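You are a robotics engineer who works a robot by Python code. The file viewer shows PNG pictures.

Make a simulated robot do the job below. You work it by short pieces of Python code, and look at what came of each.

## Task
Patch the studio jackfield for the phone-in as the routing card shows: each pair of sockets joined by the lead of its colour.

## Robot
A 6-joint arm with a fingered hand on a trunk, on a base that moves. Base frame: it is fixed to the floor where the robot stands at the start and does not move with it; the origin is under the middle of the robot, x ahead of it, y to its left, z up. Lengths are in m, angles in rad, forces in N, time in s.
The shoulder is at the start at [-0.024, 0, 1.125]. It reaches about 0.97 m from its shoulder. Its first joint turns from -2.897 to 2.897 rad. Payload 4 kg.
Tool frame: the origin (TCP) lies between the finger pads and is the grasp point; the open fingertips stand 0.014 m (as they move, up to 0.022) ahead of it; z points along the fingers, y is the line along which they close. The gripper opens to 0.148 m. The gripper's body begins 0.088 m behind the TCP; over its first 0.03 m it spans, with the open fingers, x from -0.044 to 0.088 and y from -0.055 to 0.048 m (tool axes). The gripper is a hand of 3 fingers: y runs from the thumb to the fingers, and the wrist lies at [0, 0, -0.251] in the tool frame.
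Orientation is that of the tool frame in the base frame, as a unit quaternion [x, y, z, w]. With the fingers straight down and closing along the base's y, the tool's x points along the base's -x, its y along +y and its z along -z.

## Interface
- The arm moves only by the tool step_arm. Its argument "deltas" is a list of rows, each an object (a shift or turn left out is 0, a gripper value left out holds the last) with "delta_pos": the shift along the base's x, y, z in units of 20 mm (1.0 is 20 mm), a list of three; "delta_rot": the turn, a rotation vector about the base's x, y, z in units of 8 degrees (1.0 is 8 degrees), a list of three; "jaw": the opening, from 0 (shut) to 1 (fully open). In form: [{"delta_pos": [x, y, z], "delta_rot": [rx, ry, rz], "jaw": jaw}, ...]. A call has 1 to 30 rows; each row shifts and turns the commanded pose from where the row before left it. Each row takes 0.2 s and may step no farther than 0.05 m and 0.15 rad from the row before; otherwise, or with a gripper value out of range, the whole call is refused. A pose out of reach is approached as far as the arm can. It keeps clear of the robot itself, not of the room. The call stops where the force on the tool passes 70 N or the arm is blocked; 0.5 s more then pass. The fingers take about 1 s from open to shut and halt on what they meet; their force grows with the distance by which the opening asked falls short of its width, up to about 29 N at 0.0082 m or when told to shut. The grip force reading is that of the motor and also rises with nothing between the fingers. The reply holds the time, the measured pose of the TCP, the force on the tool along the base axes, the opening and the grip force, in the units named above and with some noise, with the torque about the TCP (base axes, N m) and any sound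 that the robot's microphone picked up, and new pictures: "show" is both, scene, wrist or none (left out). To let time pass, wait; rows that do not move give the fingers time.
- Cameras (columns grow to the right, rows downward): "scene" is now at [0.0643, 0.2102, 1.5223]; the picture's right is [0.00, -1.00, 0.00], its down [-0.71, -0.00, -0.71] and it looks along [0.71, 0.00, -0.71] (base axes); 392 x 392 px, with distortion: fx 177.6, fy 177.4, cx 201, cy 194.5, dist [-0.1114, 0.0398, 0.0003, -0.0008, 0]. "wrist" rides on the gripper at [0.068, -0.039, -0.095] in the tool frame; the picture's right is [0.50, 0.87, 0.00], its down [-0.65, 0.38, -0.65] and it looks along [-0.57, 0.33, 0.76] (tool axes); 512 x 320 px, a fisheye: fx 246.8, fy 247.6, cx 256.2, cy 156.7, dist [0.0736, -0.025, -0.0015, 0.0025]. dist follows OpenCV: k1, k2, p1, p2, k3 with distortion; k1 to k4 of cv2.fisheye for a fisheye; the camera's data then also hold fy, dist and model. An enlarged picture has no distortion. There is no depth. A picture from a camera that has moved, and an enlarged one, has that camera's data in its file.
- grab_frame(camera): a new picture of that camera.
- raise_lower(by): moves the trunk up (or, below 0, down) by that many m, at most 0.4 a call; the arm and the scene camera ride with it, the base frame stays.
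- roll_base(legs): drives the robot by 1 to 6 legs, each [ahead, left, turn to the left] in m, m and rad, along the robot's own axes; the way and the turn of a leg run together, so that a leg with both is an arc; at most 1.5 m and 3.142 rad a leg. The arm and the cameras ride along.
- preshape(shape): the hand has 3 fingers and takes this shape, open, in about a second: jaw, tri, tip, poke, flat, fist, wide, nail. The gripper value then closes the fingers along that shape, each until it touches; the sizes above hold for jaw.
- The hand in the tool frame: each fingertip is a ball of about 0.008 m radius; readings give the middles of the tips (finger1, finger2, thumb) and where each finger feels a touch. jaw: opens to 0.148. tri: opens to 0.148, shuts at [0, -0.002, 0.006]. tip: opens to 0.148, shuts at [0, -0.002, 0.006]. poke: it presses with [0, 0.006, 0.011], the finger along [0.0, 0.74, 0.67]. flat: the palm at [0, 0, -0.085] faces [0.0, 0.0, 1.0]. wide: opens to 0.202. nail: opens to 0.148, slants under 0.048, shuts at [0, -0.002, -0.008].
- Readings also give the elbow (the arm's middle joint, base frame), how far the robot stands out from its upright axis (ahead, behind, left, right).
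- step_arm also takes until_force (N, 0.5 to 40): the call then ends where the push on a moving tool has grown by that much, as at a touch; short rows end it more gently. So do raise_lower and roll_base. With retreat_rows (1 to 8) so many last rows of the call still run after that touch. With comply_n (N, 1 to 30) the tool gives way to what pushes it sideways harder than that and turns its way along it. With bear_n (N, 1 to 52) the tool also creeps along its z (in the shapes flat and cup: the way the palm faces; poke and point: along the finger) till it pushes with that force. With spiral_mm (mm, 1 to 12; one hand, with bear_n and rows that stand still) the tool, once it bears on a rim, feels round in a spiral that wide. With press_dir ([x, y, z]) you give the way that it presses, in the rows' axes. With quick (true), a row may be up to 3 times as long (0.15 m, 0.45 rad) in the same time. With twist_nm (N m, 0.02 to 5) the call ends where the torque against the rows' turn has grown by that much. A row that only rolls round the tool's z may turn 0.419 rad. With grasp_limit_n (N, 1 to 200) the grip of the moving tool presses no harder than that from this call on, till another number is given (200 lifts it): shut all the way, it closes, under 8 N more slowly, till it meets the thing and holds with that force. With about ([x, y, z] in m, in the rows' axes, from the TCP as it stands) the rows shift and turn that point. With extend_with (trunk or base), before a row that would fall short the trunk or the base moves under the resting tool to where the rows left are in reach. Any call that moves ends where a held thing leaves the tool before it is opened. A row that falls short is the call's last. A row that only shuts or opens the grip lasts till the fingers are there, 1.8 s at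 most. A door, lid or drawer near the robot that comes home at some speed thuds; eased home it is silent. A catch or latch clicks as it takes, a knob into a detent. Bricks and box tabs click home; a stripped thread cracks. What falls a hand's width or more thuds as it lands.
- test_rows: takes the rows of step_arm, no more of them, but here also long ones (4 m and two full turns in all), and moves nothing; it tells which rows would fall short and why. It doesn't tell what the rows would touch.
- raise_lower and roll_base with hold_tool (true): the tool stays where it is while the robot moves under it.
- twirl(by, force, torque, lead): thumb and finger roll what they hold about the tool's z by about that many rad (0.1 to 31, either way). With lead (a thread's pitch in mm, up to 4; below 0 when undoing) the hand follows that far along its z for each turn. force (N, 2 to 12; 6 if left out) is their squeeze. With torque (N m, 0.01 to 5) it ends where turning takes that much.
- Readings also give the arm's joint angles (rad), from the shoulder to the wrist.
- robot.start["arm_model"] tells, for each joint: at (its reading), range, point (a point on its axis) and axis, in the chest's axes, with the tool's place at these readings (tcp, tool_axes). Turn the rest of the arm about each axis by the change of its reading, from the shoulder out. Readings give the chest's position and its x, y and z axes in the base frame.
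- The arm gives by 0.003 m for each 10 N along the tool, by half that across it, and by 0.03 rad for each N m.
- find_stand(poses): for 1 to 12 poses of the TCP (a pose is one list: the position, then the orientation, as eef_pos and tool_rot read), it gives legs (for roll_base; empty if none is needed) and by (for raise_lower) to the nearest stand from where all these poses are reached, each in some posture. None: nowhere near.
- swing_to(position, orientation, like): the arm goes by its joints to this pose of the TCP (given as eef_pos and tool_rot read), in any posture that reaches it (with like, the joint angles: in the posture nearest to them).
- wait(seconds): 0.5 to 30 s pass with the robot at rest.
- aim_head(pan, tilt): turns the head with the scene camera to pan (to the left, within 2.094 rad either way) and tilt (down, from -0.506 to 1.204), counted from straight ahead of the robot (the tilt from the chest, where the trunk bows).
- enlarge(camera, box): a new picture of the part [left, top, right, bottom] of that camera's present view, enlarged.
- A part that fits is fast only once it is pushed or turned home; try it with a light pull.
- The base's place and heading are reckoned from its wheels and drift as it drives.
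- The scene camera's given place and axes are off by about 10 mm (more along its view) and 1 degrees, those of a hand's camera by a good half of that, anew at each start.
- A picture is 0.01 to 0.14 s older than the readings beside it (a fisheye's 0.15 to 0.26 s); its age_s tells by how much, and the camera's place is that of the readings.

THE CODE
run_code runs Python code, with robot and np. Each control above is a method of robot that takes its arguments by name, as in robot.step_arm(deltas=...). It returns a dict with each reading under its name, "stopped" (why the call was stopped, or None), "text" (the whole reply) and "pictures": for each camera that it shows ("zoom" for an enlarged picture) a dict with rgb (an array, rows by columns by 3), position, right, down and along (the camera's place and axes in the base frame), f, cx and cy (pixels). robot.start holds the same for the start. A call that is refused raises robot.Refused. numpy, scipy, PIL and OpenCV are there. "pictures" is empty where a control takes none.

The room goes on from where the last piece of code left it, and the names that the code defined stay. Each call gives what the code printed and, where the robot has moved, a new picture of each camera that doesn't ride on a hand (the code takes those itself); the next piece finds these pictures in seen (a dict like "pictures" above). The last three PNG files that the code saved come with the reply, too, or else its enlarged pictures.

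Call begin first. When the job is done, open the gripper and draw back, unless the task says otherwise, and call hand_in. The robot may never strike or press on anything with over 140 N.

Request:
begin()

```text
The code runs in /workdir/runs/start0.
clock: 0.0
eef_pos: [0.3083, 0.1524, 1.2505]
tool_rot: [0.0, 1.0, 0.0, 0.0]
force: [0.2, 0.7, 0.1]
wrist_torque: [0.0, 0.02, 0.0]
width: 0.148
grip_force: 0.1
shape: jaw
fingertips: [[0.0709, 0.0408, 0.0064], [-0.0705, 0.0411, 0.0059], [-0.0001, -0.0818, 0.0059]]
joint angles: [-0.499, -0.168, 0.0, 1.73, -0.065, 1.463, -1.068]
elbow: [0.0053, -0.0123, 1.4997]
trunk travel left (down, up): [-0.275, 0.042]
robot x, y, heading: [0.0004, 0.0026, 0.004]
stands out: [0.392, 0.278, 0.334, 0.26]
chest position: [-0.0541, -0.0004, 1.1293]
chest axes: [[0.9912, 0.0, -0.1322], [0.0, 1.0, 0.0], [0.1322, 0.0, 0.9912]]
head pan, tilt: [0.002, 0.785]
at 0 s; pictures: scene
```

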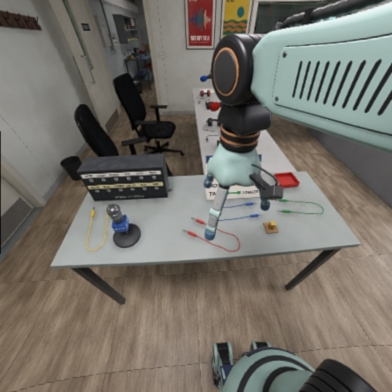

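```python
from PIL import Image
import json
print(robot.start.keys())
print(robot.start['arm_model'])
def save(p,name,scale=1):
    im=Image.fromarray(p['rgb'])
    if scale!=1: im=im.resize((int(im.width*scale),int(im.height*scale)),Image.LANCZOS)
    im.save(name)
r=robot.enlarge(camera='scene',box=[70,140,190,260]); z1=r['pictures']['zoom']; save(z1,'a.png')
print({k:v for k,v in z1.items() if k!='rgb'}, z1['rgb'].shape)
r=robot.enlarge(camera='scene',box=[170,130,340,270]); z2=r['pictures']['zoom']; save(z2,'b.png')
r=robot.grab_frame(camera='wrist'); w=r['pictures']['wrist']; save(w,'c.png',2)
print({k:v for k,v in w.items() if k!='rgb'})
print(r['text'])
```

```text
dict_keys(['stopped', 'text', 'clock', 'eef_pos', 'tool_rot', 'force', 'wrist_torque', 'width', 'grip_force', 'shape', 'fingertips', 'joint angles', 'elbow', 'trunk travel left (down, up)', 'robot x, y, heading', 'stands out', 'chest position', 'chest axes', 'head pan, tilt', 'pictures', 'arm_model'])
{'at': [-0.49882, -0.16738, 0.0, 1.72927, -0.06388, 1.46276, -1.06849], 'range': [[-2.86234, 2.86234], [-1.46608, 2.05949], [0.0, 0.0], [0.03491, 2.56563], [-2.86234, 2.86234], [-2.00713, 2.00713], [-3.00197, 3.00197]], 'point': [[0.03, 0.0, -0.1675], [0.03, 0.0, 0.0], [0.0136, -0.0089, 0.1108], [0.0082, -0.0119, 0.3755], [0.105, 0.0408, 0.4145], [0.3113, 0.1533, 0.4166], [0.3206, 0.1533, 0.3472]], 'axis': [[0.0, 0.0, -1.0], [-0.4784, 0.8781, 0.0], [0.0, 0.0, 0.0], [-0.4784, 0.8781, 0.0], [0.8781, 0.4784, 0.0089], [-0.4769, 0.8766, -0.0639], [0.1329, 0.0, -0.9911]], 'slides': [False, False, False, False, False, False, False], 'tcp': [0.3446, 0.1533, 0.1681], 'tool_axes': [[-0.9911, 0.0002, -0.1329], [0.0002, 1.0, 0.0001], [0.1329, 0.0, -0.9911]]}
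{'position': array([0.0643, 0.2102, 1.5223]), 'right': array([ 0.0022, -1.    ,  0.    ]), 'down': array([-0.707 , -0.0015, -0.7072]), 'along': array([ 0.7072,  0.0015, -0.707 ]), 'f': 542.8, 'cx': 425.6, 'cy': 178.0, 'age_s': 0.039} (392, 392, 3)
{'position': array([0.2413, 0.1144, 1.345 ]), 'right': array([-5.003e-01,  8.658e-01, -4.000e-04]), 'down': array([0.6546, 0.3786, 0.6544]), 'along': array([ 0.5667,  0.3271, -0.7563]), 'f': 246.8, 'cx': 256.2, 'cy': 156.7, 'fy': 247.6, 'dist': array([ 0.0736, -0.025 , -0.0015,  0.0025]), 'model': 'fisheye', 'age_s': 0.169}
taken
at 0 s; pictures: a.png, b.png, c.png
```

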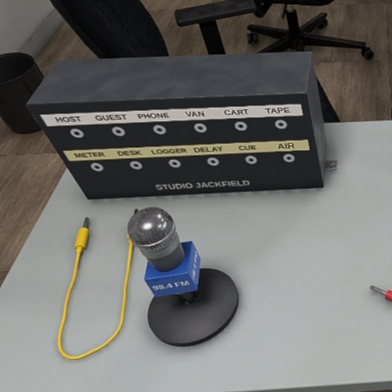

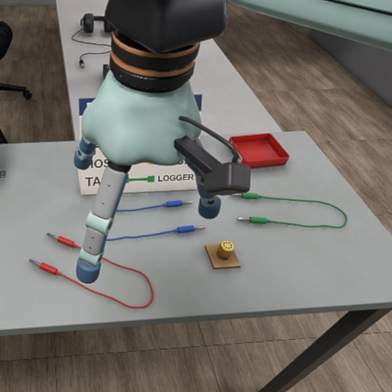

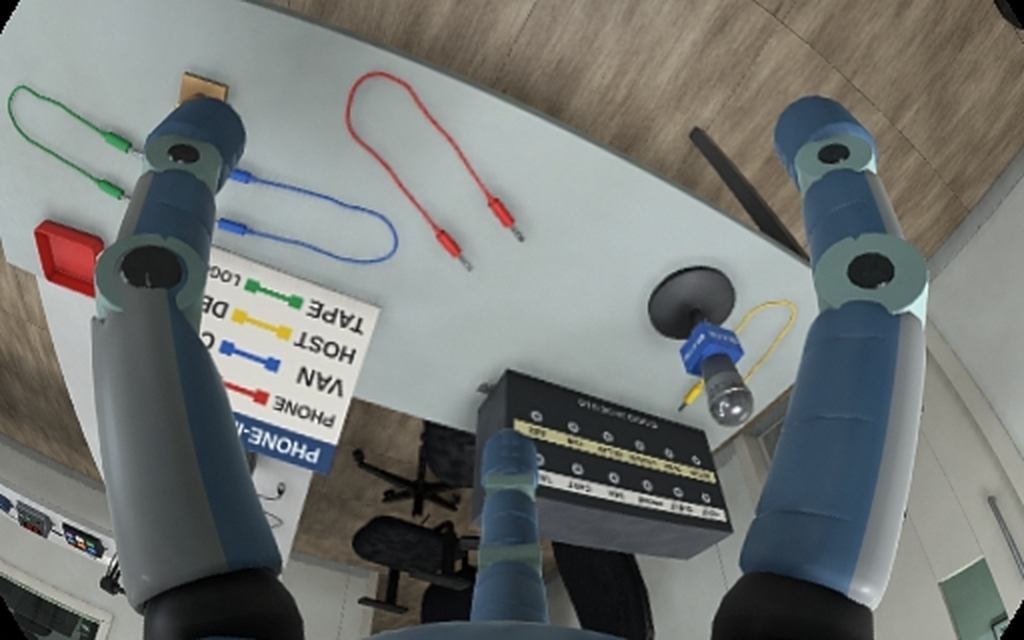

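```python
import cv2, time
from scipy.spatial.transform import Rotation as Rot
np.set_printoptions(precision=4,suppress=True)
S={'last':robot.start}
def upd(r):
    if 'eef_pos' in r: S['last']=r
    return r
def pose():
    r=S['last']; return np.array(r['eef_pos'],float), Rot.from_quat(r['tool_rot'])
def brief(r):
    print('t',r.get('clock'),'stop',r.get('stopped'),'pos',r.get('eef_pos'),'rot',r.get('tool_rot'),'F',r.get('force'),'T',r.get('wrist_torque'),'w',r.get('width'),'gf',r.get('grip_force'))
def rows_to(p0,R0,p1,R1,step=0.04,astep=0.12,jaw=None):
    d=np.array(p1)-p0; rv=(R1*R0.inv()).as_rotvec()
    n=int(max(1,np.ceil(np.linalg.norm(d)/step),np.ceil(np.linalg.norm(rv)/astep)))
    rows=[]
    for i in range(n):
        row={'delta_pos':(d/n/0.02).tolist(),'delta_rot':(rv/n/np.deg2rad(8)).tolist()}
        if jaw is not None: row['jaw']=jaw
        rows.append(row)
    return rows
def goto(p1=None,R1=None,step=0.04,astep=0.12,jaw=None,q=False,**kw):
    p0,R0=pose()
    if p1 is None: p1=p0
    if R1 is None: R1=R0
    rows=rows_to(p0,R0,p1,R1,step,astep,jaw)
    for i in range(0,len(rows),30):
        r=upd(robot.step_arm(deltas=rows[i:i+30],**kw))
        if r['stopped']: break
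    if not q: brief(r)
    return r
def ray(p,u,v):
    if p.get('model')=='fisheye':
        K=np.array([[p['f'],0,p['cx']],[0,p['fy'],p['cy']],[0,0,1]])
        x,y=cv2.fisheye.undistortPoints(np.array([[[u,v]]],float),K,np.array(p['dist'],float))[0,0]
    elif 'dist' in p and p['dist'] is not None:
        K=np.array([[p['f'],0,p['cx']],[0,p.get('fy',p['f']),p['cy']],[0,0,1]])
        x,y=cv2.undistortPointsIter(np.array([[[u,v]]],float),K,np.array(p['dist'],float),None,None,(3,50,1e-9))[0,0]
    else:
        x=(u-p['cx'])/p['f']; y=(v-p['cy'])/p['f']
    d=x*np.array(p['right'])+y*np.array(p['down'])+np.array(p['along'])
    return np.array(p['position']),d/np.linalg.norm(d)
def onz(p,u,v,z):
    o,d=ray(p,u,v); return o+d*(z-o[2])/d[2]
def tri(rs):
    A=np.zeros((3,3));b=np.zeros(3)
    for o,d in rs:
        M=np.eye(3)-np.outer(d,d);A+=M;b+=M@o
    x=np.linalg.solve(A,b)
    return x,[float(np.linalg.norm((np.eye(3)-np.outer(d,d))@(x-o))) for o,d in rs]
def proj(p,X):
    X=np.atleast_2d(X)-np.array(p['position'])
    c=np.stack([X@np.array(p['right']),X@np.array(p['down']),X@np.array(p['along'])],1)
    K=np.array([[p['f'],0,p['cx']],[0,p.get('fy',p['f']),p['cy']],[0,0,1]])
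    if p.get('model')=='fisheye':
        return cv2.fisheye.projectPoints(c.reshape(-1,1,3),np.zeros(3),np.zeros(3),K,np.array(p['dist'],float))[0].reshape(-1,2)
    return cv2.projectPoints(c,np.zeros(3),np.zeros(3),K,np.array(p.get('dist',np.zeros(5)),float))[0].reshape(-1,2)
def grab(cam):
    return robot.grab_frame(camera=cam)['pictures'][cam]
def zoom(cam,box):
    return robot.enlarge(camera=cam,box=[int(round(b)) for b in box])['pictures']['zoom']
s0=robot.start['pictures']['scene']; w0=w
print({k:v for k,v in s0.items() if k!='rgb'})
# rough triangulation: red plugs
print(tri([ray(z2,65,241),ray(w0,448/2,243/2)]))
print(tri([ray(z2,48,268),ray(w0,501/2,212/2)]))
print(tri([ray(z1,289,158),ray(w0,537/2,415/2)]))
print(tri([ray(z1,97,167),ray(w0,696/2,459/2)]))
print(tri([ray(z1,77,132),ray(w0,706/2,498/2)]))
goto([0.25,-0.3,1.25])
s1=grab('scene')
z=zoom('scene',[190,140,280,230]); save(z,'a.png',2)
w1=grab('wrist'); save(w1,'c.png',2)
```

```text
{'position': array([0.0643, 0.2102, 1.5223]), 'right': array([ 0.0022, -1.    ,  0.    ]), 'down': array([-0.707 , -0.0015, -0.7072]), 'along': array([ 0.7072,  0.0015, -0.707 ]), 'f': 177.6, 'cx': 201.0, 'cy': 194.5, 'fy': 177.4, 'dist': array([-0.1114,  0.0398,  0.0003, -0.0008,  0.    ]), 'model': 'radial', 'age_s': 0.039}
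(array([0.5859, 0.2169, 0.8087]), [0.0044737971321619375, 0.004473797132161886])
(array([0.505 , 0.2512, 0.8234]), [0.004947736262189146, 0.00494773626218912])
(array([0.7406, 0.4445, 0.8907]), [0.00225754211715326, 0.002257542117153011])
(array([0.7096, 0.7555, 0.8981]), [0.0026019026426235036, 0.002601902642623374])
(array([0.7066, 0.7514, 0.9773]), [0.0016755070658878762, 0.001675507065887675])
t 2.9 stop None pos [0.2515, -0.3004, 1.2466] rot [0.0, 1.0, 0.002, 0.0] F [-0.2, 0.2, 0.7] T [0.0, 0.0, 0.0] w 0.148 gf 0.0
at 3 s; pictures: scene, a.png, c.png
```

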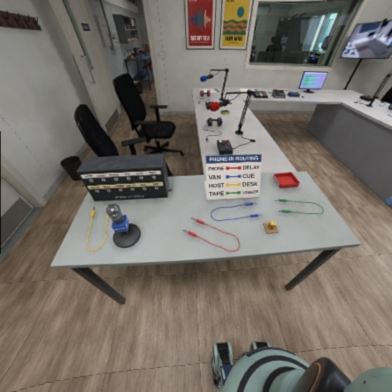

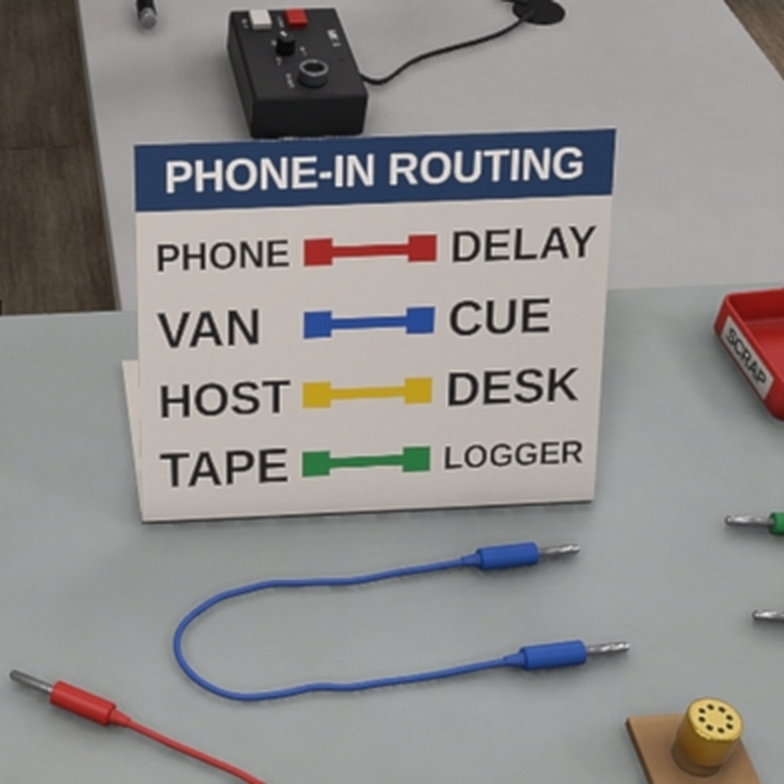

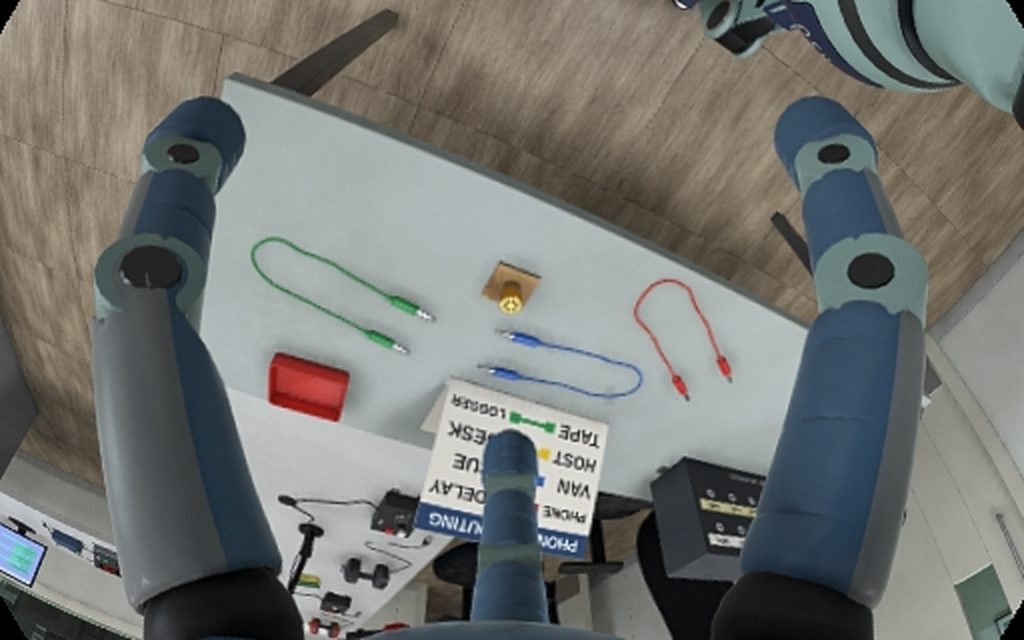

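```python
za=zoom('scene',[75,140,175,215]); save(za,'a.png',2.5)
zb=zoom('scene',[78,195,148,260]); save(zb,'b.png',2)
zc=zoom('scene',[175,190,335,260]); save(zc,'c.png',3)
print(za['rgb'].shape,zb['rgb'].shape,zc['rgb'].shape)
print(tri([ray(w1,680/2,385/2),ray(w0,448/2,243/2)]))
print(tri([ray(w1,723/2,365/2),ray(w0,501/2,212/2)]))
print(tri([ray(w1,404/2,305/2),ray(w0,117/2,142/2)]))
print(tri([ray(w1,382/2,340/2),ray(w0,108/2,188/2)]))
```

```text
(392, 392, 3) (392, 392, 3) (392, 392, 3)
(array([0.5754, 0.213 , 0.8166]), [0.0005647938536998787, 0.00056479385369971])
(array([0.5059, 0.2512, 0.8112]), [0.00046512129129570114, 0.00046512129129558133])
(array([ 0.6382, -0.251 ,  0.8186]), [0.00047509990667081697, 0.0004750999066708275])
(array([ 0.7109, -0.2563,  0.8265]), [0.0003811433969481275, 0.0003811433969482293])
at 3 s; pictures: a.png, b.png, c.png
```

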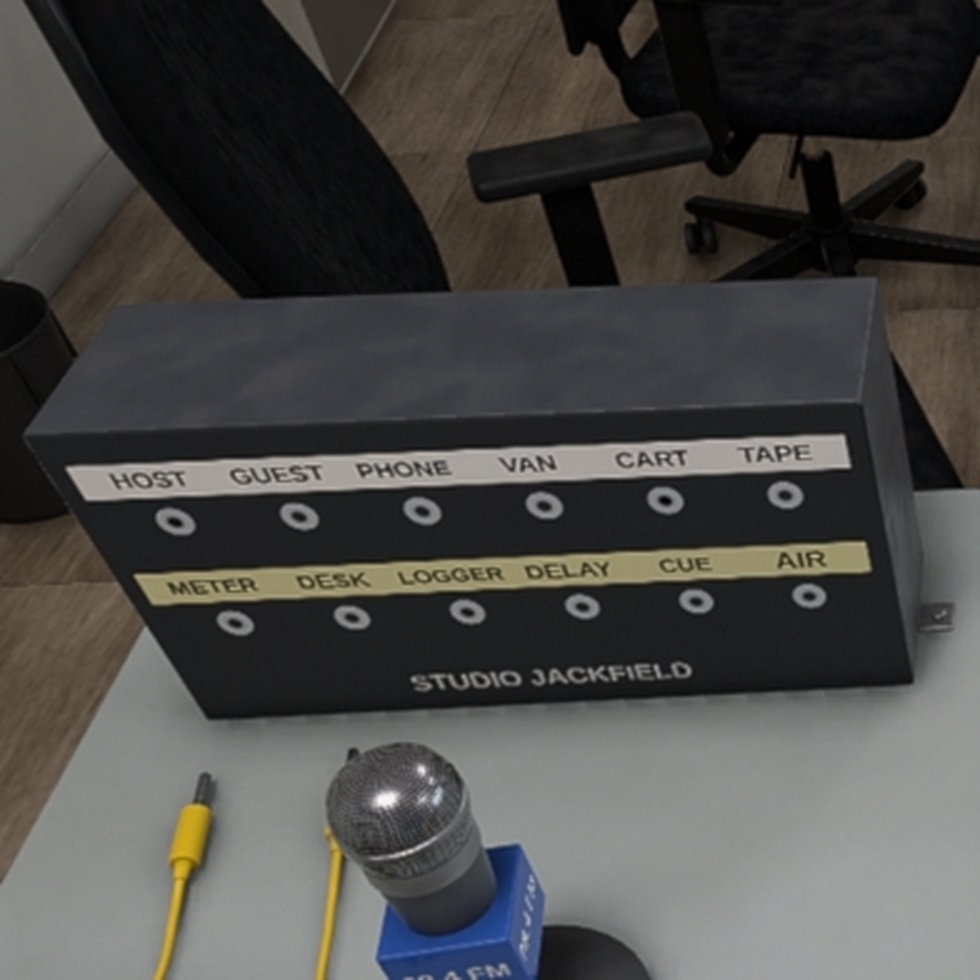

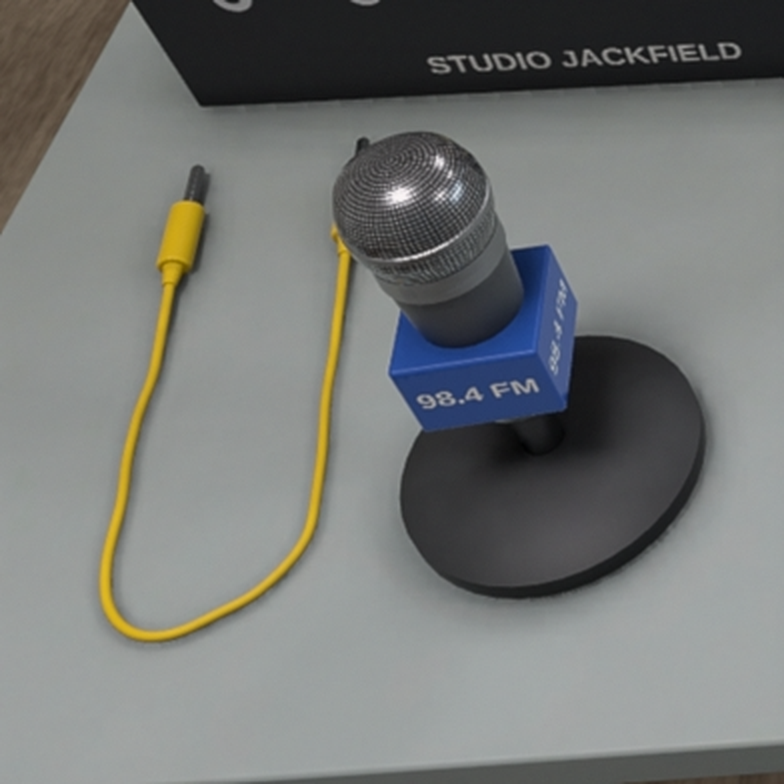

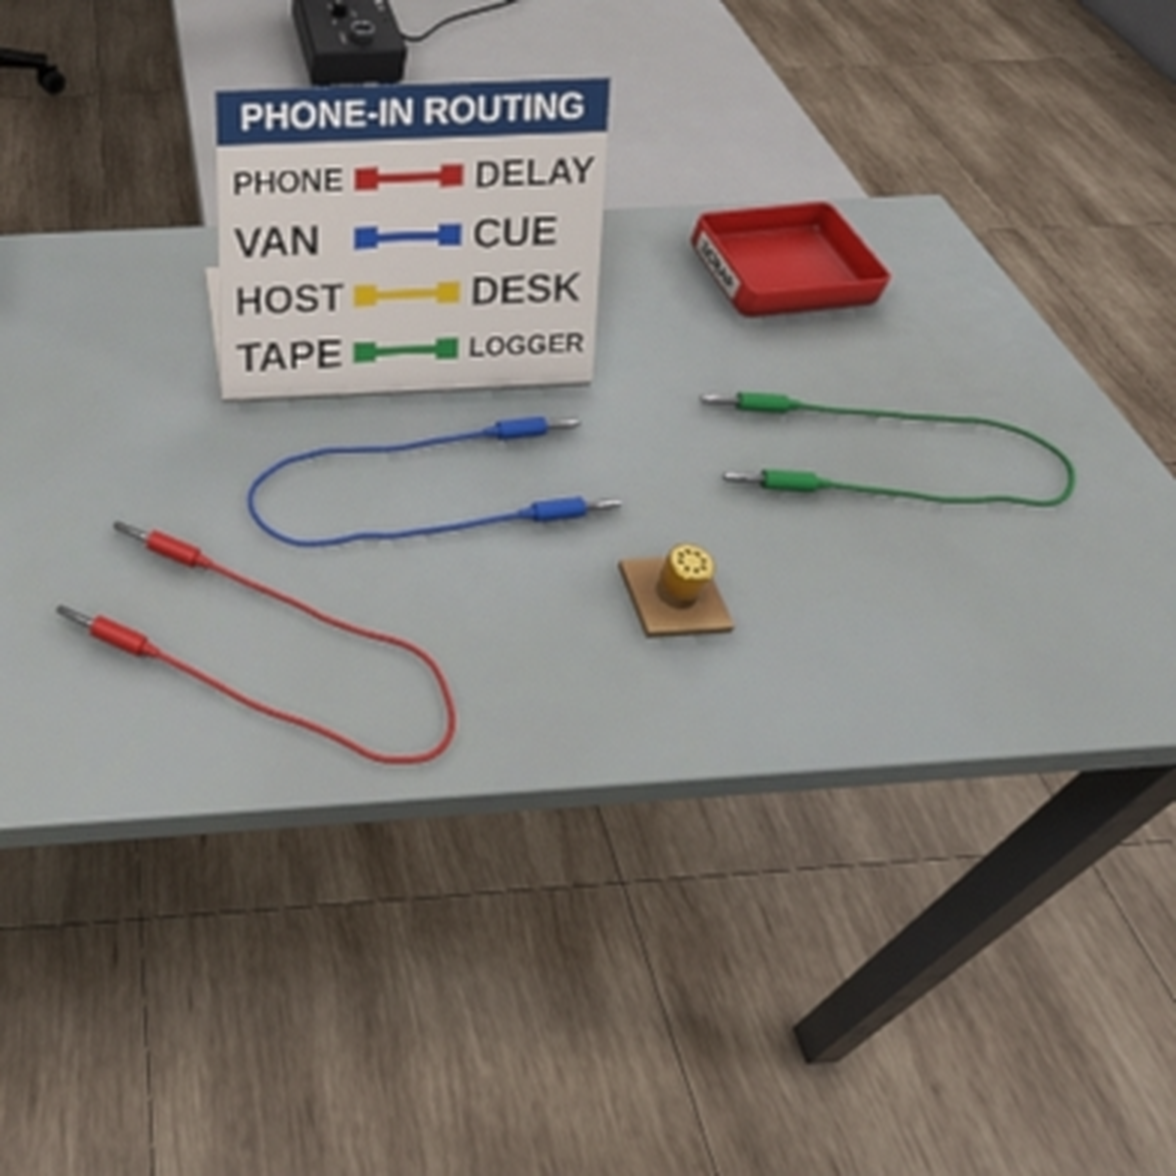

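```python
zt=0.81
def P(z,s,pts,zz):
    for k,(u,v) in pts.items(): print(k,onz(z,u/s,v/s,zz))
P(zc,3,dict(r1tip=(115,524),r1f=(150,540),r1b=(197,557),r2tip=(58,609),r2f=(93,625),r2b=(145,646),rloop=(430,755),
 b1tip=(579,422),b1f=(546,425),b1b=(497,431),b2tip=(621,503),b2f=(585,507),b2b=(533,512),bloop=(250,495),
 g1tip=(701,399),g1f=(738,401),g1b=(789,404),g2tip=(724,477),g2f=(762,479),g2b=(817,483),gloop=(1072,475)),zt+0.007)
P(zc,3,dict(cardL=(222,398),cardR=(592,382),cap=(680,595),edgeL=(0,828),edgeR=(1170,745),farR=(940,196)),zt)
P(zb,2,dict(y1tip=(199,167),y1f=(189,207),y1b=(175,265),y2tip=(363,139),y2b=(340,235),yloop=(150,636)),zt+0.007)
P(zb,2,dict(micC=(552,462),micL=(402,490),micR=(705,430),micN=(510,590),boxL=(202,105),edge=(400,765)),zt)
P(za,2.5,dict(boxL=(208,717),boxR=(913,682),tabL=(0,880)),zt)
print(tri([ray(zb,412/2,208/2),ray(w0,728/2,402/2)]))
print('box top',tri([ray(za,862/2.5,403/2.5),ray(w1,699/2,560/2)]))
print(robot.start['text'])
```

```text
r1tip [0.6052 0.2597 0.817 ]
r1f [0.5911 0.2343 0.817 ]
r1b [0.5764 0.2011 0.817 ]
r2tip [0.5334 0.2952 0.817 ]
r2f [0.5208 0.2709 0.817 ]
r2b [0.5048 0.2358 0.817 ]
rloop [0.4282 0.0588 0.817 ]
b1tip [ 0.7045 -0.0952  0.817 ]
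b1f [ 0.7013 -0.069   0.817 ]
b1b [ 0.6951 -0.0301  0.817 ]
b2tip [ 0.6251 -0.1078  0.817 ]
b2f [ 0.6213 -0.0807  0.817 ]
b2b [ 0.6167 -0.0421  0.817 ]
bloop [0.6319 0.1619 0.817 ]
g1tip [ 0.7292 -0.1968  0.817 ]
g1f [ 0.7271 -0.2252  0.817 ]
g1b [ 0.7239 -0.2642  0.817 ]
g2tip [ 0.6497 -0.1903  0.817 ]
g2f [ 0.6479 -0.2179  0.817 ]
g2b [ 0.6441 -0.2572  0.817 ]
gloop [ 0.6522 -0.4495  0.817 ]
cardL [0.736  0.1801 0.81  ]
cardR [ 0.7544 -0.1185  0.81  ]
cap [ 0.5503 -0.1315  0.81  ]
edgeL [0.3848 0.3192 0.81  ]
edgeR [ 0.4395 -0.4059  0.81  ]
farR [ 1.0004 -0.5054  0.81  ]
y1tip [0.6723 0.791  0.817 ]
y1f [0.6459 0.7843 0.817 ]
y1b [0.6094 0.7748 0.817 ]
y2tip [0.6917 0.7142 0.817 ]
y2b [0.6282 0.7015 0.817 ]
yloop [0.4173 0.6982 0.817 ]
micC [0.5042 0.5607 0.81  ]
micL [0.4898 0.623  0.81  ]
micR [0.521  0.4961 0.81  ]
micN [0.4419 0.5596 0.81  ]
boxL [0.722  0.8145 0.81  ]
edge [0.3668 0.579  0.81  ]
boxL [0.7234 0.8157 0.81  ]
boxR [0.7534 0.3982 0.81  ]
tabL [0.6021 0.8756 0.81  ]
(array([0.4917, 0.5505, 1.0019]), [0.001067542879274083, 0.0010675428792741666])
box top (array([0.7648, 0.3977, 1.0194]), [0.007570084440239159, 0.007570084440238806])
clock: 0.0
eef_pos: [0.3083, 0.1524, 1.2505]
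tool_rot: [0.0, 1.0, 0.0, 0.0]
force: [0.2, 0.7, 0.1]
wrist_torque: [0.0, 0.02, 0.0]
width: 0.148
grip_force: 0.1
shape: jaw
fingertips: [[0.0709, 0.0408, 0.0064], [-0.0705, 0.0411, 0.0059], [-0.0001, -0.0818, 0.0059]]
joint angles: [-0.499, -0.168, 0.0, 1.73, -0.065, 1.463, -1.068]
elbow: [0.0053, -0.0123, 1.4997]
trunk travel left (down, up): [-0.275, 0.042]
robot x, y, heading: [0.0004, 0.0026, 0.004]
stands out: [0.392, 0.278, 0.334, 0.26]
chest position: [-0.0541, -0.0004, 1.1293]
chest axes: [[0.9912, 0.0, -0.1322], [0.0, 1.0, 0.0], [0.1322, 0.0, 0.9912]]
head pan, tilt: [0.002, 0.785]
at 3 s; pictures: none, as the robot has not moved
```

```python
Rdown=Rot.from_quat([0,1,0,0])
goto([0.36,-0.02,1.22],Rdown)
def jaw(j,n=1,**kw):
    r=upd(robot.step_arm(deltas=[{'jaw':j}]*n,**kw)); return r
ims=[]
for sh in ['jaw','tip','nail']:
    r=upd(robot.preshape(shape=sh)); print(sh,r['width'],r['fingertips'])
    for j in [0.32,0.2,0.1]:
        r=jaw(j,3); print(j,r['width'],r['fingertips'])
    p,R=pose(); s=grab('scene'); c=proj(s,p+[0,0,0.06])[0]
    z=zoom('scene',[c[0]-60,c[1]-60,c[0]+60,c[1]+60]); ww=grab('wrist')
    ims.append(np.hstack([z['rgb'],np.pad(ww['rgb'],((0,72),(0,0),(0,0)))]))
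Image.fromarray(np.vstack(ims)).save('a.png')
print(r['text'])
```

```text
t 5.0 stop None pos [0.36, -0.0201, 1.2242] rot [0.0, 1.0, -0.001, -0.001] F [-0.4, 0.8, 1.3] T [0.0, -0.01, 0.02] w 0.148 gf 0.1
jaw 0.148 [[0.0709, 0.0408, 0.0064], [-0.0705, 0.0411, 0.0059], [-0.0001, -0.0818, 0.0059]]
0.32 0.047 [[0.0269, 0.0145, 0.0064], [-0.0269, 0.015, 0.0064], [0.0, -0.0323, 0.0061]]
0.2 0.0295 [[0.0197, 0.011, 0.006], [-0.0196, 0.0105, 0.0059], [-0.0001, -0.0226, 0.0058]]
0.1 0.0147 [[0.0131, 0.0075, 0.0062], [-0.0129, 0.0072, 0.0058], [0.0001, -0.0152, 0.0058]]
tip 0.1427 [[0.0692, 0.0397, 0.0063], [-0.0692, 0.0395, 0.0072], [-0.0003, -0.0821, 0.0076]]
0.32 0.0466 [[0.0273, 0.015, 0.0058], [-0.0267, 0.016, 0.0059], [0.0009, -0.0309, 0.0062]]
0.2 0.0301 [[0.0185, 0.011, 0.0052], [-0.0196, 0.012, 0.0068], [0.0001, -0.0222, 0.0063]]
0.1 0.0143 [[0.0127, 0.0071, 0.007], [-0.0132, 0.0068, 0.0062], [-0.0004, -0.0148, 0.0057]]
nail 0.1381 [[0.0687, 0.0401, 0.0057], [-0.0701, 0.0401, 0.0059], [0.0004, -0.0807, 0.0059]]
0.32 0.0482 [[0.0273, 0.0157, -0.0075], [-0.0272, 0.0164, -0.0078], [0.0002, -0.0321, -0.008]]
0.2 0.0282 [[0.0203, 0.0113, -0.0084], [-0.0194, 0.0118, -0.0071], [0.0003, -0.0233, -0.0082]]
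0.1 0.014 [[0.013, 0.0085, -0.0075], [-0.0125, 0.0083, -0.007], [0.0, -0.0155, -0.008]]
clock: 24.4
eef_pos: [0.36, -0.0201, 1.2242]
tool_rot: [0.0, 1.0, -0.001, -0.001]
force: [-0.5, 0.6, 0.2]
mean force: [0.09, 0.03, 0.12]
wrist_torque: [0.0, 0.0, -0.02]
width: 0.014
grip_force: 0.0
shape: nail
fingertips: [[0.013, 0.0085, -0.0075], [-0.0125, 0.0083, -0.007], [0.0, -0.0155, -0.008]]
joint angles: [0.056, -0.133, 0.0, 1.749, 0.003, 1.393, -1.625]
elbow: [0.013, 0.0022, 1.5002]
joints allow a turn about the tool's z of: [4.538, -1.396]
trunk travel left (down, up): [-0.275, 0.042]
robot x, y, heading: [0.0004, 0.0026, 0.004]
stands out: [0.424, 0.278, 0.334, 0.26]
chest position: [-0.0541, -0.0004, 1.1293]
chest axes: [[0.9912, 0.0, -0.1322], [0.0, 1.0, 0.0], [0.1322, 0.0, 0.9912]]
head pan, tilt: [0.002, 0.785]
at 24 s; pictures: scene, a.png
```

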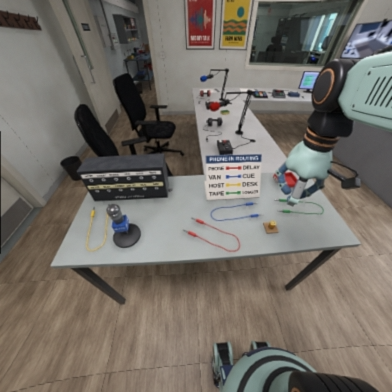

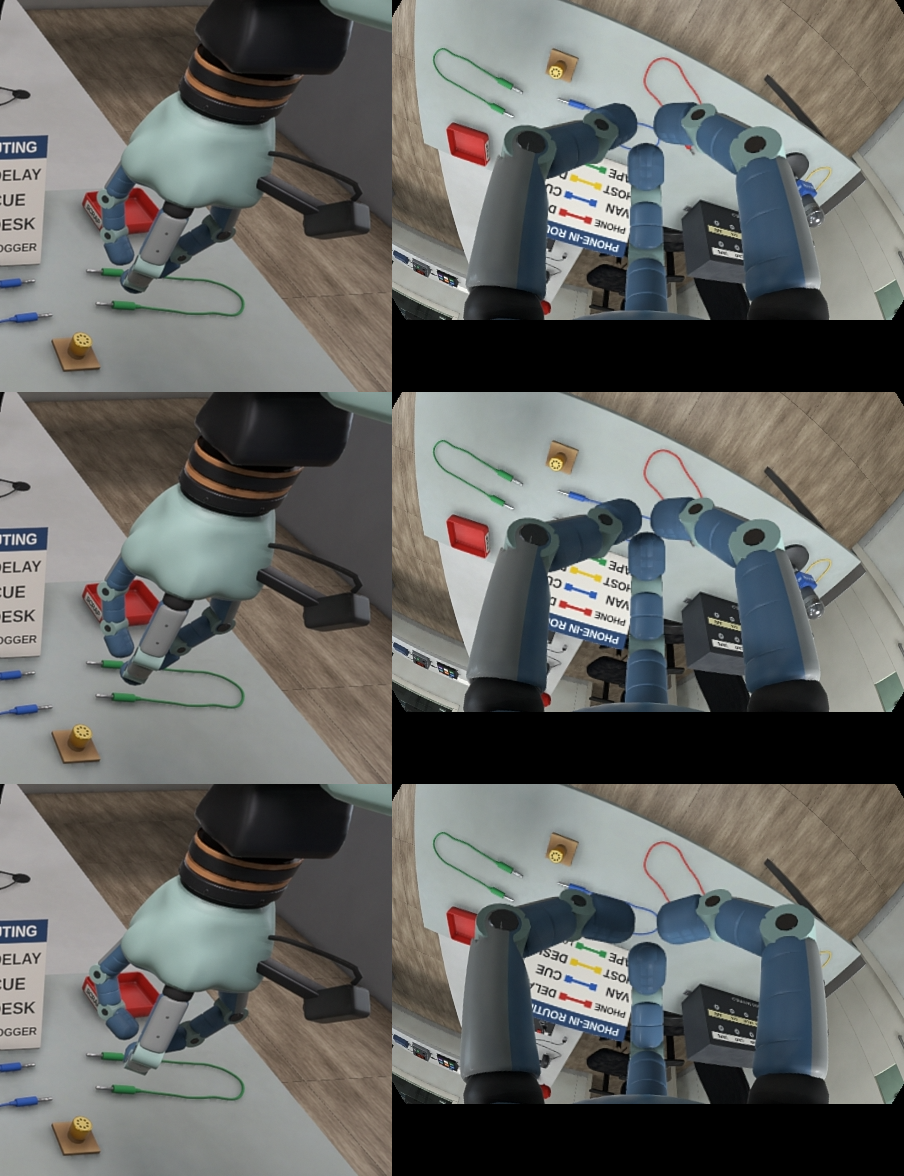

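```python
p,R=pose()
def totool(pic,p,R):
    q=dict(pic); q['position']=R.inv().apply(np.array(pic['position'])-p)
    for k in ['right','down','along']: q[k]=R.inv().apply(pic[k])
    return q
wt=totool(ww,p,R); print({k:v for k,v in wt.items() if k!='rgb'})
def onplane(pic,u,v,n,p0):
    o,d=ray(pic,u,v); n=np.array(n,float); return o+d*((np.array(p0)-o)@n)/(d@n)
for name,pts in dict(jaw=[(527-392,145),(601-392,125),(619-392,121)],nail=[(502-392,920-784),(579-392,901-784),(616-392,920-784)]).items():
    for u,v in pts: print(name,'thumb',onplane(wt,u,v,[1,0,0],[0.008,0,0]),onplane(wt,u,v,[1,0,0],[0.0,0,0]))
print(proj(wt,np.array(S['last']['fingertips'])))
r=upd(robot.preshape(shape='jaw')); jaw(0.1,3)
goto([0.42,0.21,1.33],Rot.from_euler('y',-45,degrees=True)*Rdown)
p,R=pose(); s=grab('scene'); c=proj(s,R.apply([0,0,-0.06])+p)[0]; print(c)
z=zoom('scene',[c[0]-70,c[1]-70,c[0]+70,c[1]+70]); save(z,'a.png',2)
```

```text
{'position': array([ 0.0679, -0.0391, -0.0939]), 'right': array([0.4998, 0.8661, 0.003 ]), 'down': array([-0.6535,  0.3793, -0.655 ]), 'along': array([-0.5684,  0.3255,  0.7555]), 'f': 246.8, 'cx': 256.2, 'cy': 156.7, 'fy': 247.6, 'dist': array([ 0.0736, -0.025 , -0.0015,  0.0025]), 'model': 'fisheye', 'age_s': 0.156}
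jaw thumb [ 0.008  -0.0502 -0.0348] [ 0.     -0.0517 -0.0269]
jaw thumb [ 0.008  -0.0279 -0.0072] [ 0.     -0.0264  0.0043]
jaw thumb [ 0.008  -0.0203  0.0017] [ 0.     -0.0178  0.0144]
nail thumb [ 0.008  -0.059  -0.0355] [ 0.     -0.0617 -0.0278]
nail thumb [ 0.008  -0.0378 -0.0085] [ 0.     -0.0376  0.0029]
nail thumb [ 0.008  -0.0205 -0.0101] [ 0.     -0.018   0.0011]
[[287.0201 150.8381]
 [258.3808 183.1826]
 [226.9041 150.1721]]
t 30.5 stop None pos [0.419, 0.212, 1.3302] rot [0.0, 0.923, 0.001, 0.385] F [0.3, -0.6, -0.3] T [0.01, -0.03, 0.03] w 0.0151 gf 0.1
[200.1846 133.1111]
at 30 s; pictures: scene, a.png
```

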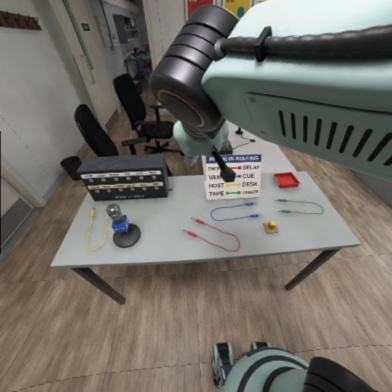

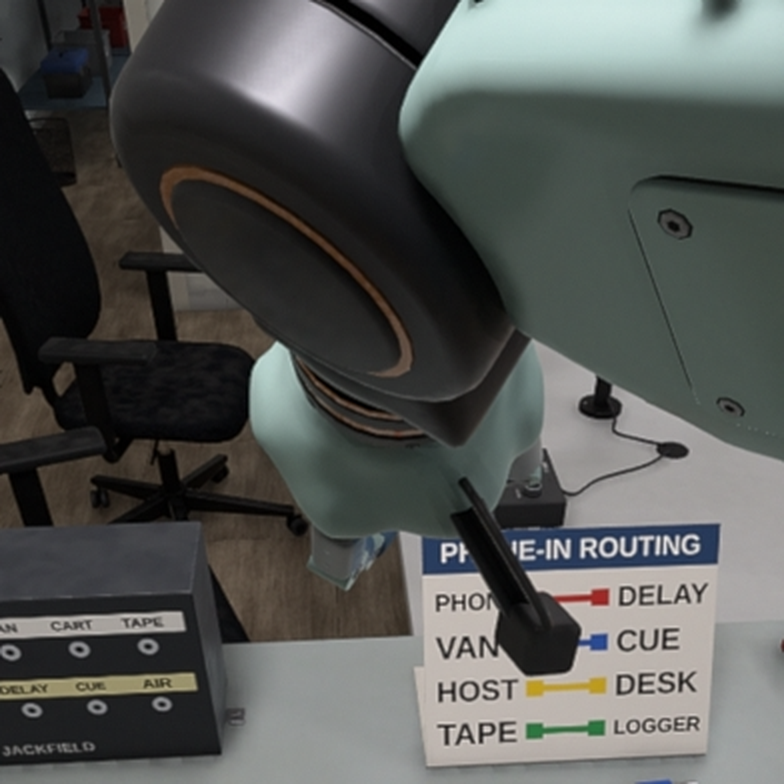

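```python
def gripR(a,theta,n=(0,0,1),top=30):
    a=np.array(a,float);a/=np.linalg.norm(a); n=np.array(n,float); n=n-a*(n@a); n/=np.linalg.norm(n)
    t=np.deg2rad(theta); z=a*np.sin(t)-n*np.cos(t); e=a*np.cos(t)+n*np.sin(t)
    et=np.array([np.cos(np.deg2rad(top)),np.sin(np.deg2rad(top)),0]); zt_=np.array([0,0,1.])
    return Rot.from_matrix(np.stack([e,np.cross(z,e),z],1)@np.stack([et,np.cross(zt_,et),zt_],1).T)
def yawv(d): return np.array([np.cos(np.deg2rad(d)),np.sin(np.deg2rad(d)),0])
goto([0.36,0.0,1.22],Rdown)
r=upd(robot.aim_head(pan=1.2,tilt=0.9)); save(r['pictures']['scene'],'a.png',2)
r=upd(robot.aim_head(pan=0,tilt=0.785))
for b in [[0.72,0.76,0.96],[0.72,0.45,0.96]]:
    print(robot.find_stand(poses=[b+gripR(yawv(4),45).as_quat().tolist()])['text'])
```

```text
t 32.4 stop None pos [0.3585, -0.0021, 1.2193] rot [-0.001, 1.0, 0.0, 0.0] F [0.1, 0.1, 0.4] T [-0.01, 0.01, 0.02] w 0.0151 gf 0.1
legs: [[0.225, 0.3, 0.0]]
by: 0.0
legs: [[0.15, 0.075, 0.0]]
by: 0.0
at 36 s; pictures: scene, a.png
```

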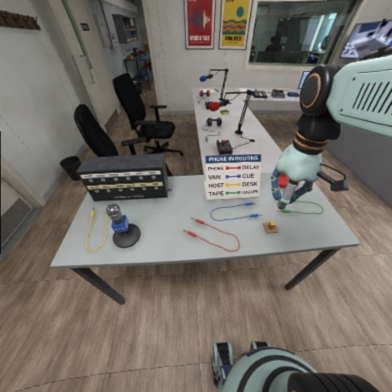

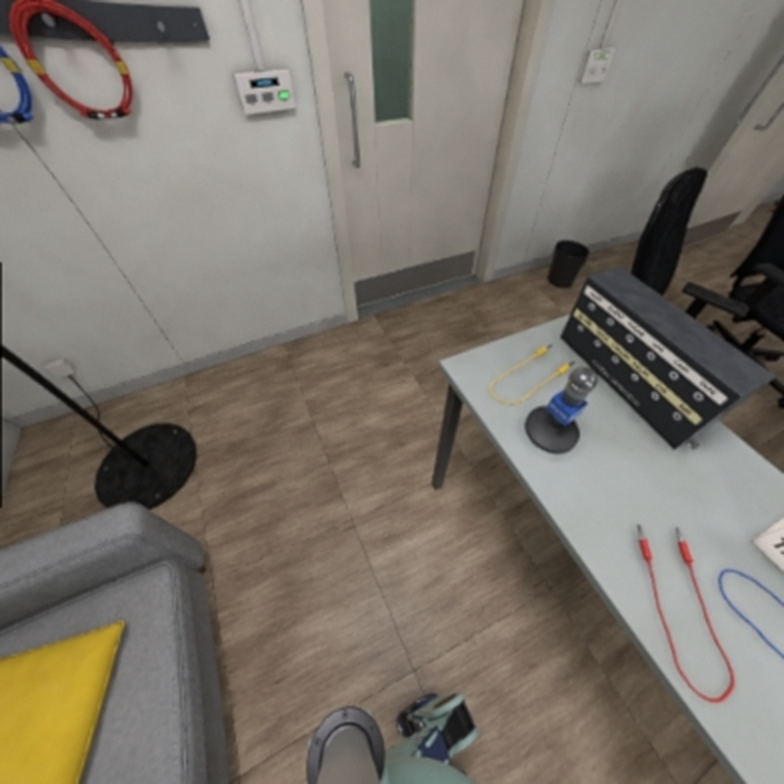

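```python
r=upd(robot.aim_head(pan=1.57,tilt=1.15)); sp=r['pictures']['scene']; save(sp,'a.png',2)
print({k:v for k,v in sp.items() if k!='rgb'})
r=upd(robot.aim_head(pan=0,tilt=1.2)); sq=r['pictures']['scene']; save(sq,'b.png',2)
r=upd(robot.aim_head(pan=0,tilt=0.785))
```

```text
{'position': array([-0.0277,  0.2758,  1.4933]), 'right': array([ 1.    , -0.0001,  0.    ]), 'down': array([-0.0001, -0.9125, -0.409 ]), 'along': array([ 0.    ,  0.409 , -0.9125]), 'f': 177.6, 'cx': 201.0, 'cy': 194.5, 'fy': 177.4, 'dist': array([-0.1114,  0.0398,  0.0003, -0.0008,  0.    ]), 'model': 'radial', 'age_s': 0.017}
at 41 s; pictures: scene, a.png, b.png
```

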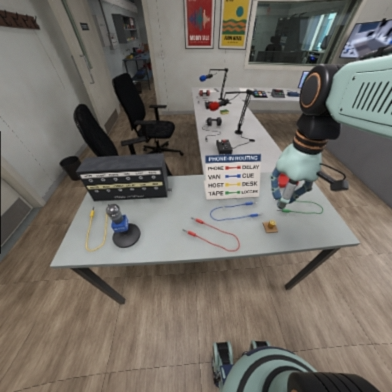

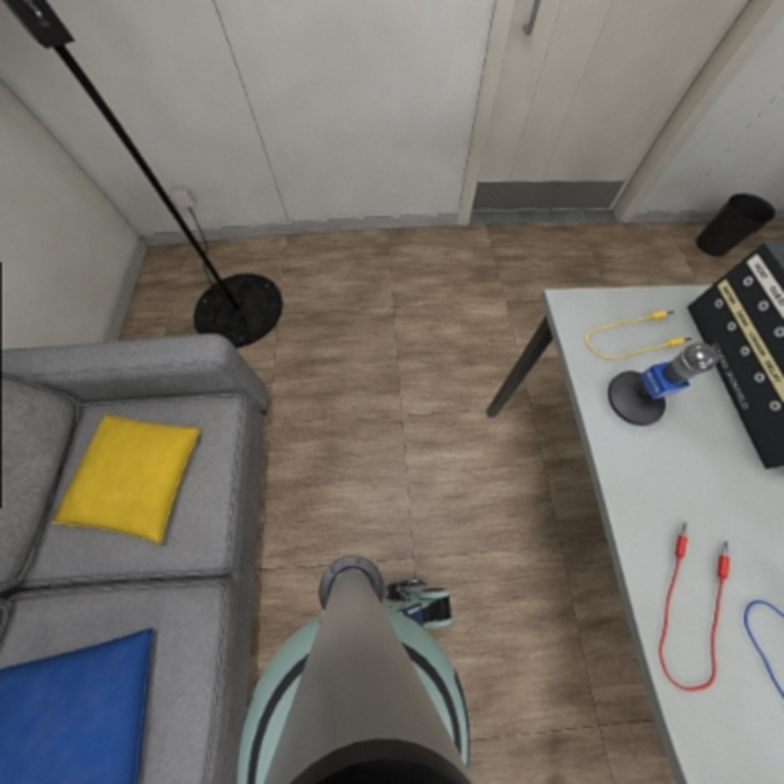

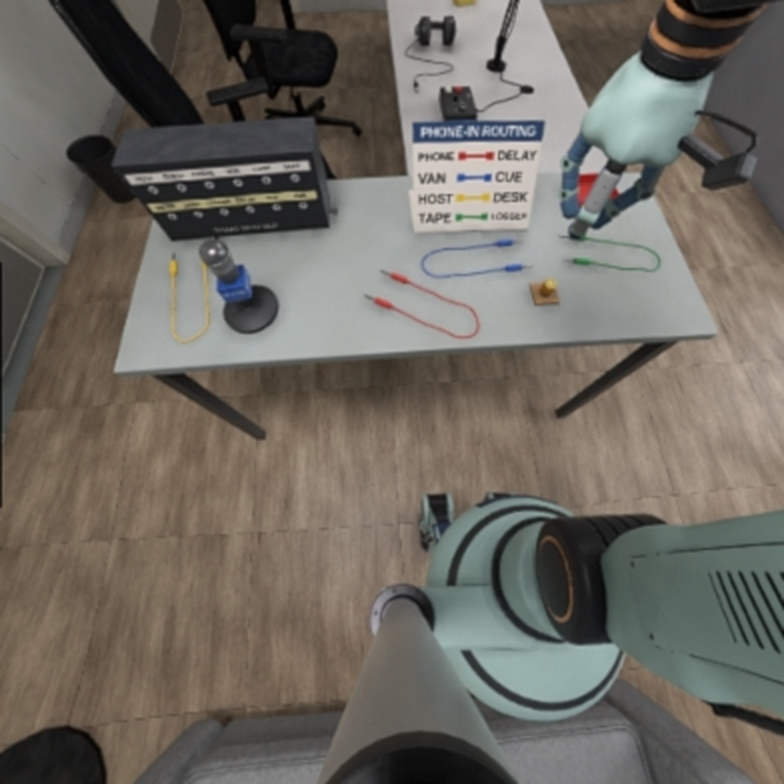

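```python
P(sp,2,dict(sofa1=(268,410),sofa2=(255,600),sofa3=(248,700),lamp=(282,310),leg=(492,414),foot=(450,608)),0.0)
P(sp,2,dict(sofa1=(245,400),sofa2=(232,578),sofa3=(220,780)),0.45)
P(sp,2,dict(arm=(228,345)),0.62)
P(sp,2,dict(e1=(545,291),e2=(676,780),e3=(705,286)),0.81)
P(sq,2,dict(e1=(115,370),e2=(716,334)),0.81)
P(sq,2,dict(leg1=(262,437),leg2=(560,415),foot=(436,494)),0.0)
P(sq,2,dict(body=(520,497)),0.95)
```

```text
sofa1 [-0.638   0.8403  0.    ]
sofa2 [-0.584   0.0686  0.    ]
sofa3 [-0.5645 -0.2458  0.    ]
lamp [-0.6536  1.3976  0.    ]
leg [0.3775 0.8217 0.    ]
foot [0.1516 0.0497 0.    ]
sofa1 [-0.5362  0.7045  0.45  ]
sofa2 [-0.4874  0.1826  0.45  ]
sofa3 [-0.4389 -0.2275  0.45  ]
arm [-0.5382  0.809   0.62  ]
e1 [0.3272 0.8488 0.81  ]
e2 [ 0.3764 -0.049   0.81  ]
e3 [0.7731 0.8806 0.81  ]
e1 [0.3431 0.8496 0.81  ]
e2 [ 0.4357 -0.5329  0.81  ]
leg1 [0.3869 0.8182 0.    ]
leg2 [ 0.4848 -0.4974  0.    ]
foot [0.1509 0.0712 0.    ]
body [0.0699 0.0343 0.95  ]
at 41 s; pictures: none, as the robot has not moved
```

```python
r=upd(robot.roll_base(legs=[[0.06,0.44,0.07]])); print(r['text'])
```

```text
clock: 45.8
eef_pos: [0.4047, 0.4505, 1.2196]
tool_rot: [-0.028, 1.0, -0.002, -0.001]
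force: [0.1, -0.3, 1.3]
wrist_torque: [-0.01, -0.01, -0.02]
width: 0.0151
grip_force: 0.1
shape: jaw
fingertips: [[0.0126, 0.0072, 0.0057], [-0.013, 0.0079, 0.0059], [0.0003, -0.0156, 0.0059]]
joint angles: [0.0, -0.134, 0.0, 1.77, -0.003, 1.377, -1.571]
elbow: [0.0593, 0.43, 1.4976]
trunk travel left (down, up): [-0.275, 0.042]
robot x, y, heading: [0.0462, 0.431, 0.06]
stands out: [0.413, 0.278, 0.334, 0.26]
chest position: [-0.0061, 0.4283, 1.1297]
chest axes: [[0.9898, 0.0535, -0.1321], [-0.0539, 0.9985, 0.0004], [0.1319, 0.0068, 0.9912]]
head pan, tilt: [-0.002, 0.787]
at 46 s; pictures: scene
```

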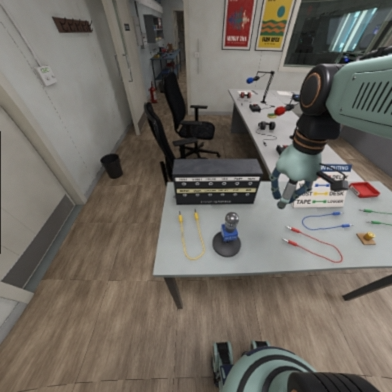

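```python
OBS=dict(mic=np.array([0.50,0.555]),zt=0.81,pc=np.array([0.738,0.607]),pyaw=np.deg2rad(4.1))
def spheres(p,R,r=0.018):
    L=[]
    for az in (30,150,270):
        e=np.array([np.cos(np.deg2rad(az)),np.sin(np.deg2rad(az)),0])
        kr=0.05+max(0,r-0.016)*0.35
        L+= [('tip',e*r+[0,0,0.006],0.008),('mid',e*(r+kr)/2+[0,0,-0.013],0.010),('kn',e*kr+[0,0,-0.033],0.011),('prox',e*(kr+0.035)/2+[0,0,-0.06],0.012),('base',e*0.037+[0,0,-0.1],0.02)]
    L+=[('body',np.array([0,0,-0.125]),0.048),('neck',np.array([0,0,-0.18]),0.05),('wrist',np.array([0,0,-0.251]),0.08),('cam',np.array([0.072,-0.042,-0.103]),0.028)]
    return [(n,p+R.apply(c),rr) for n,c,rr in L]
def boxd(x,lo,hi):
    return np.linalg.norm(np.maximum(np.maximum(lo-x,x-hi),0))
def clear(p,R,r=0.018):
    out={}
    u=np.array([np.cos(OBS['pyaw']),np.sin(OBS['pyaw'])]); v=np.array([-u[1],u[0]]); zt=OBS['zt']
    for n,c,rr in spheres(np.array(p,float),R,r):
        d={}
        d['table']=c[2]-zt-rr
        q=np.array([(c[:2]-OBS['pc'])@u,(c[:2]-OBS['pc'])@v,c[2]])
        d['box']=boxd(q,np.array([0,-0.21,zt]),np.array([0.12,0.21,zt+0.215]))-rr
        d['card']=boxd(q,np.array([-0.035,-0.73,zt]),np.array([0.09,-0.42,zt+0.24]))-rr
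        if OBS['mic'] is not None:
            h=np.linalg.norm(c[:2]-OBS['mic'])
            d['mic']=min(np.hypot(h,max(0,c[2]-(zt+0.195)))-0.035,np.hypot(max(0,h-0.064),max(0,c[2]-zt-0.015)))-rr
        for k in d:
            if k not in out or d[k]<out[k][0]: out[k]=(round(float(d[k]),3),n)
    return out
def pathclear(p1,R1,r=0.018,p0=None,R0=None):
    if p0 is None: p0,R0=pose()
    rv=(R1*R0.inv()).as_rotvec(); out={}
    for t in np.linspace(0,1,21):
        c=clear(p0+(np.array(p1)-p0)*t,Rot.from_rotvec(rv*t)*R0,r)
        for k in c:
            if k not in out or c[k][0]<out[k][0]: out[k]=c[k]
    return out
def still(t=0.5):
    return upd(robot.wait(seconds=t))
def wzoom(X,half=60,wp=None):
    if wp is None: wp=grab('wrist')
    c=proj(wp,X)[0]; c[0]=np.clip(c[0],half,512-half); c[1]=np.clip(c[1],half,320-half)
    return zoom('wrist',[c[0]-half,c[1]-half,c[0]+half,c[1]+half])
def szoom(X,half=33,sp=None):
    if sp is None: sp=grab('scene')
    c=proj(sp,X)[0]; c=np.clip(c,half,392-half)
    return zoom('scene',[c[0]-half,c[1]-half,c[0]+half,c[1]+half])
jaw(1.0,2)
R1=Rot.from_euler('z',-15,degrees=True)*Rot.from_euler('y',-10,degrees=True)*Rdown
print(pathclear([0.60,0.58,1.10],R1,0.082))
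goto([0.55,0.55,1.14],R1); goto([0.60,0.58,1.10],R1); still()
w=grab('wrist'); save(w,'a.png',2)
z=wzoom([0.738,0.607,0.92],110,w); save(z,'b.png',2); print({k:v for k,v in z.items() if k!='rgb'},z['rgb'].shape)
print({k:v for k,v in w.items() if k!='rgb'})
```

```text
{'table': (0.264, 'tip'), 'box': (0.093, 'tip'), 'card': (0.343, 'tip'), 'mic': (0.071, 'tip')}
t 48.9 stop None pos [0.5496, 0.5484, 1.1411] rot [0.129, 0.988, -0.012, 0.087] F [0.6, 0.2, -0.5] T [-0.01, -0.02, 0.02] w 0.1479 gf 0.1
t 49.8 stop None pos [0.5966, 0.5822, 1.1012] rot [0.129, 0.988, -0.012, 0.087] F [0.9, -0.3, 0.5] T [-0.02, 0.02, 0.03] w 0.1479 gf 0.1
{'position': array([0.5061, 0.5637, 1.182 ]), 'right': array([-0.2518,  0.9639, -0.0866]), 'down': array([0.6098, 0.2275, 0.7592]), 'along': array([ 0.7515,  0.1384, -0.6451]), 'f': 488.9, 'cx': 245.8, 'cy': 341.0, 'age_s': 0.175} (512, 512, 3)
{'position': array([0.5061, 0.5637, 1.182 ]), 'right': array([-0.2518,  0.9639, -0.0866]), 'down': array([0.6098, 0.2275, 0.7592]), 'along': array([ 0.7515,  0.1384, -0.6451]), 'f': 246.8, 'cx': 256.2, 'cy': 156.7, 'fy': 247.6, 'dist': array([ 0.0736, -0.025 , -0.0015,  0.0025]), 'model': 'fisheye', 'age_s': 0.175}
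at 50 s; pictures: scene, a.png, b.png
```

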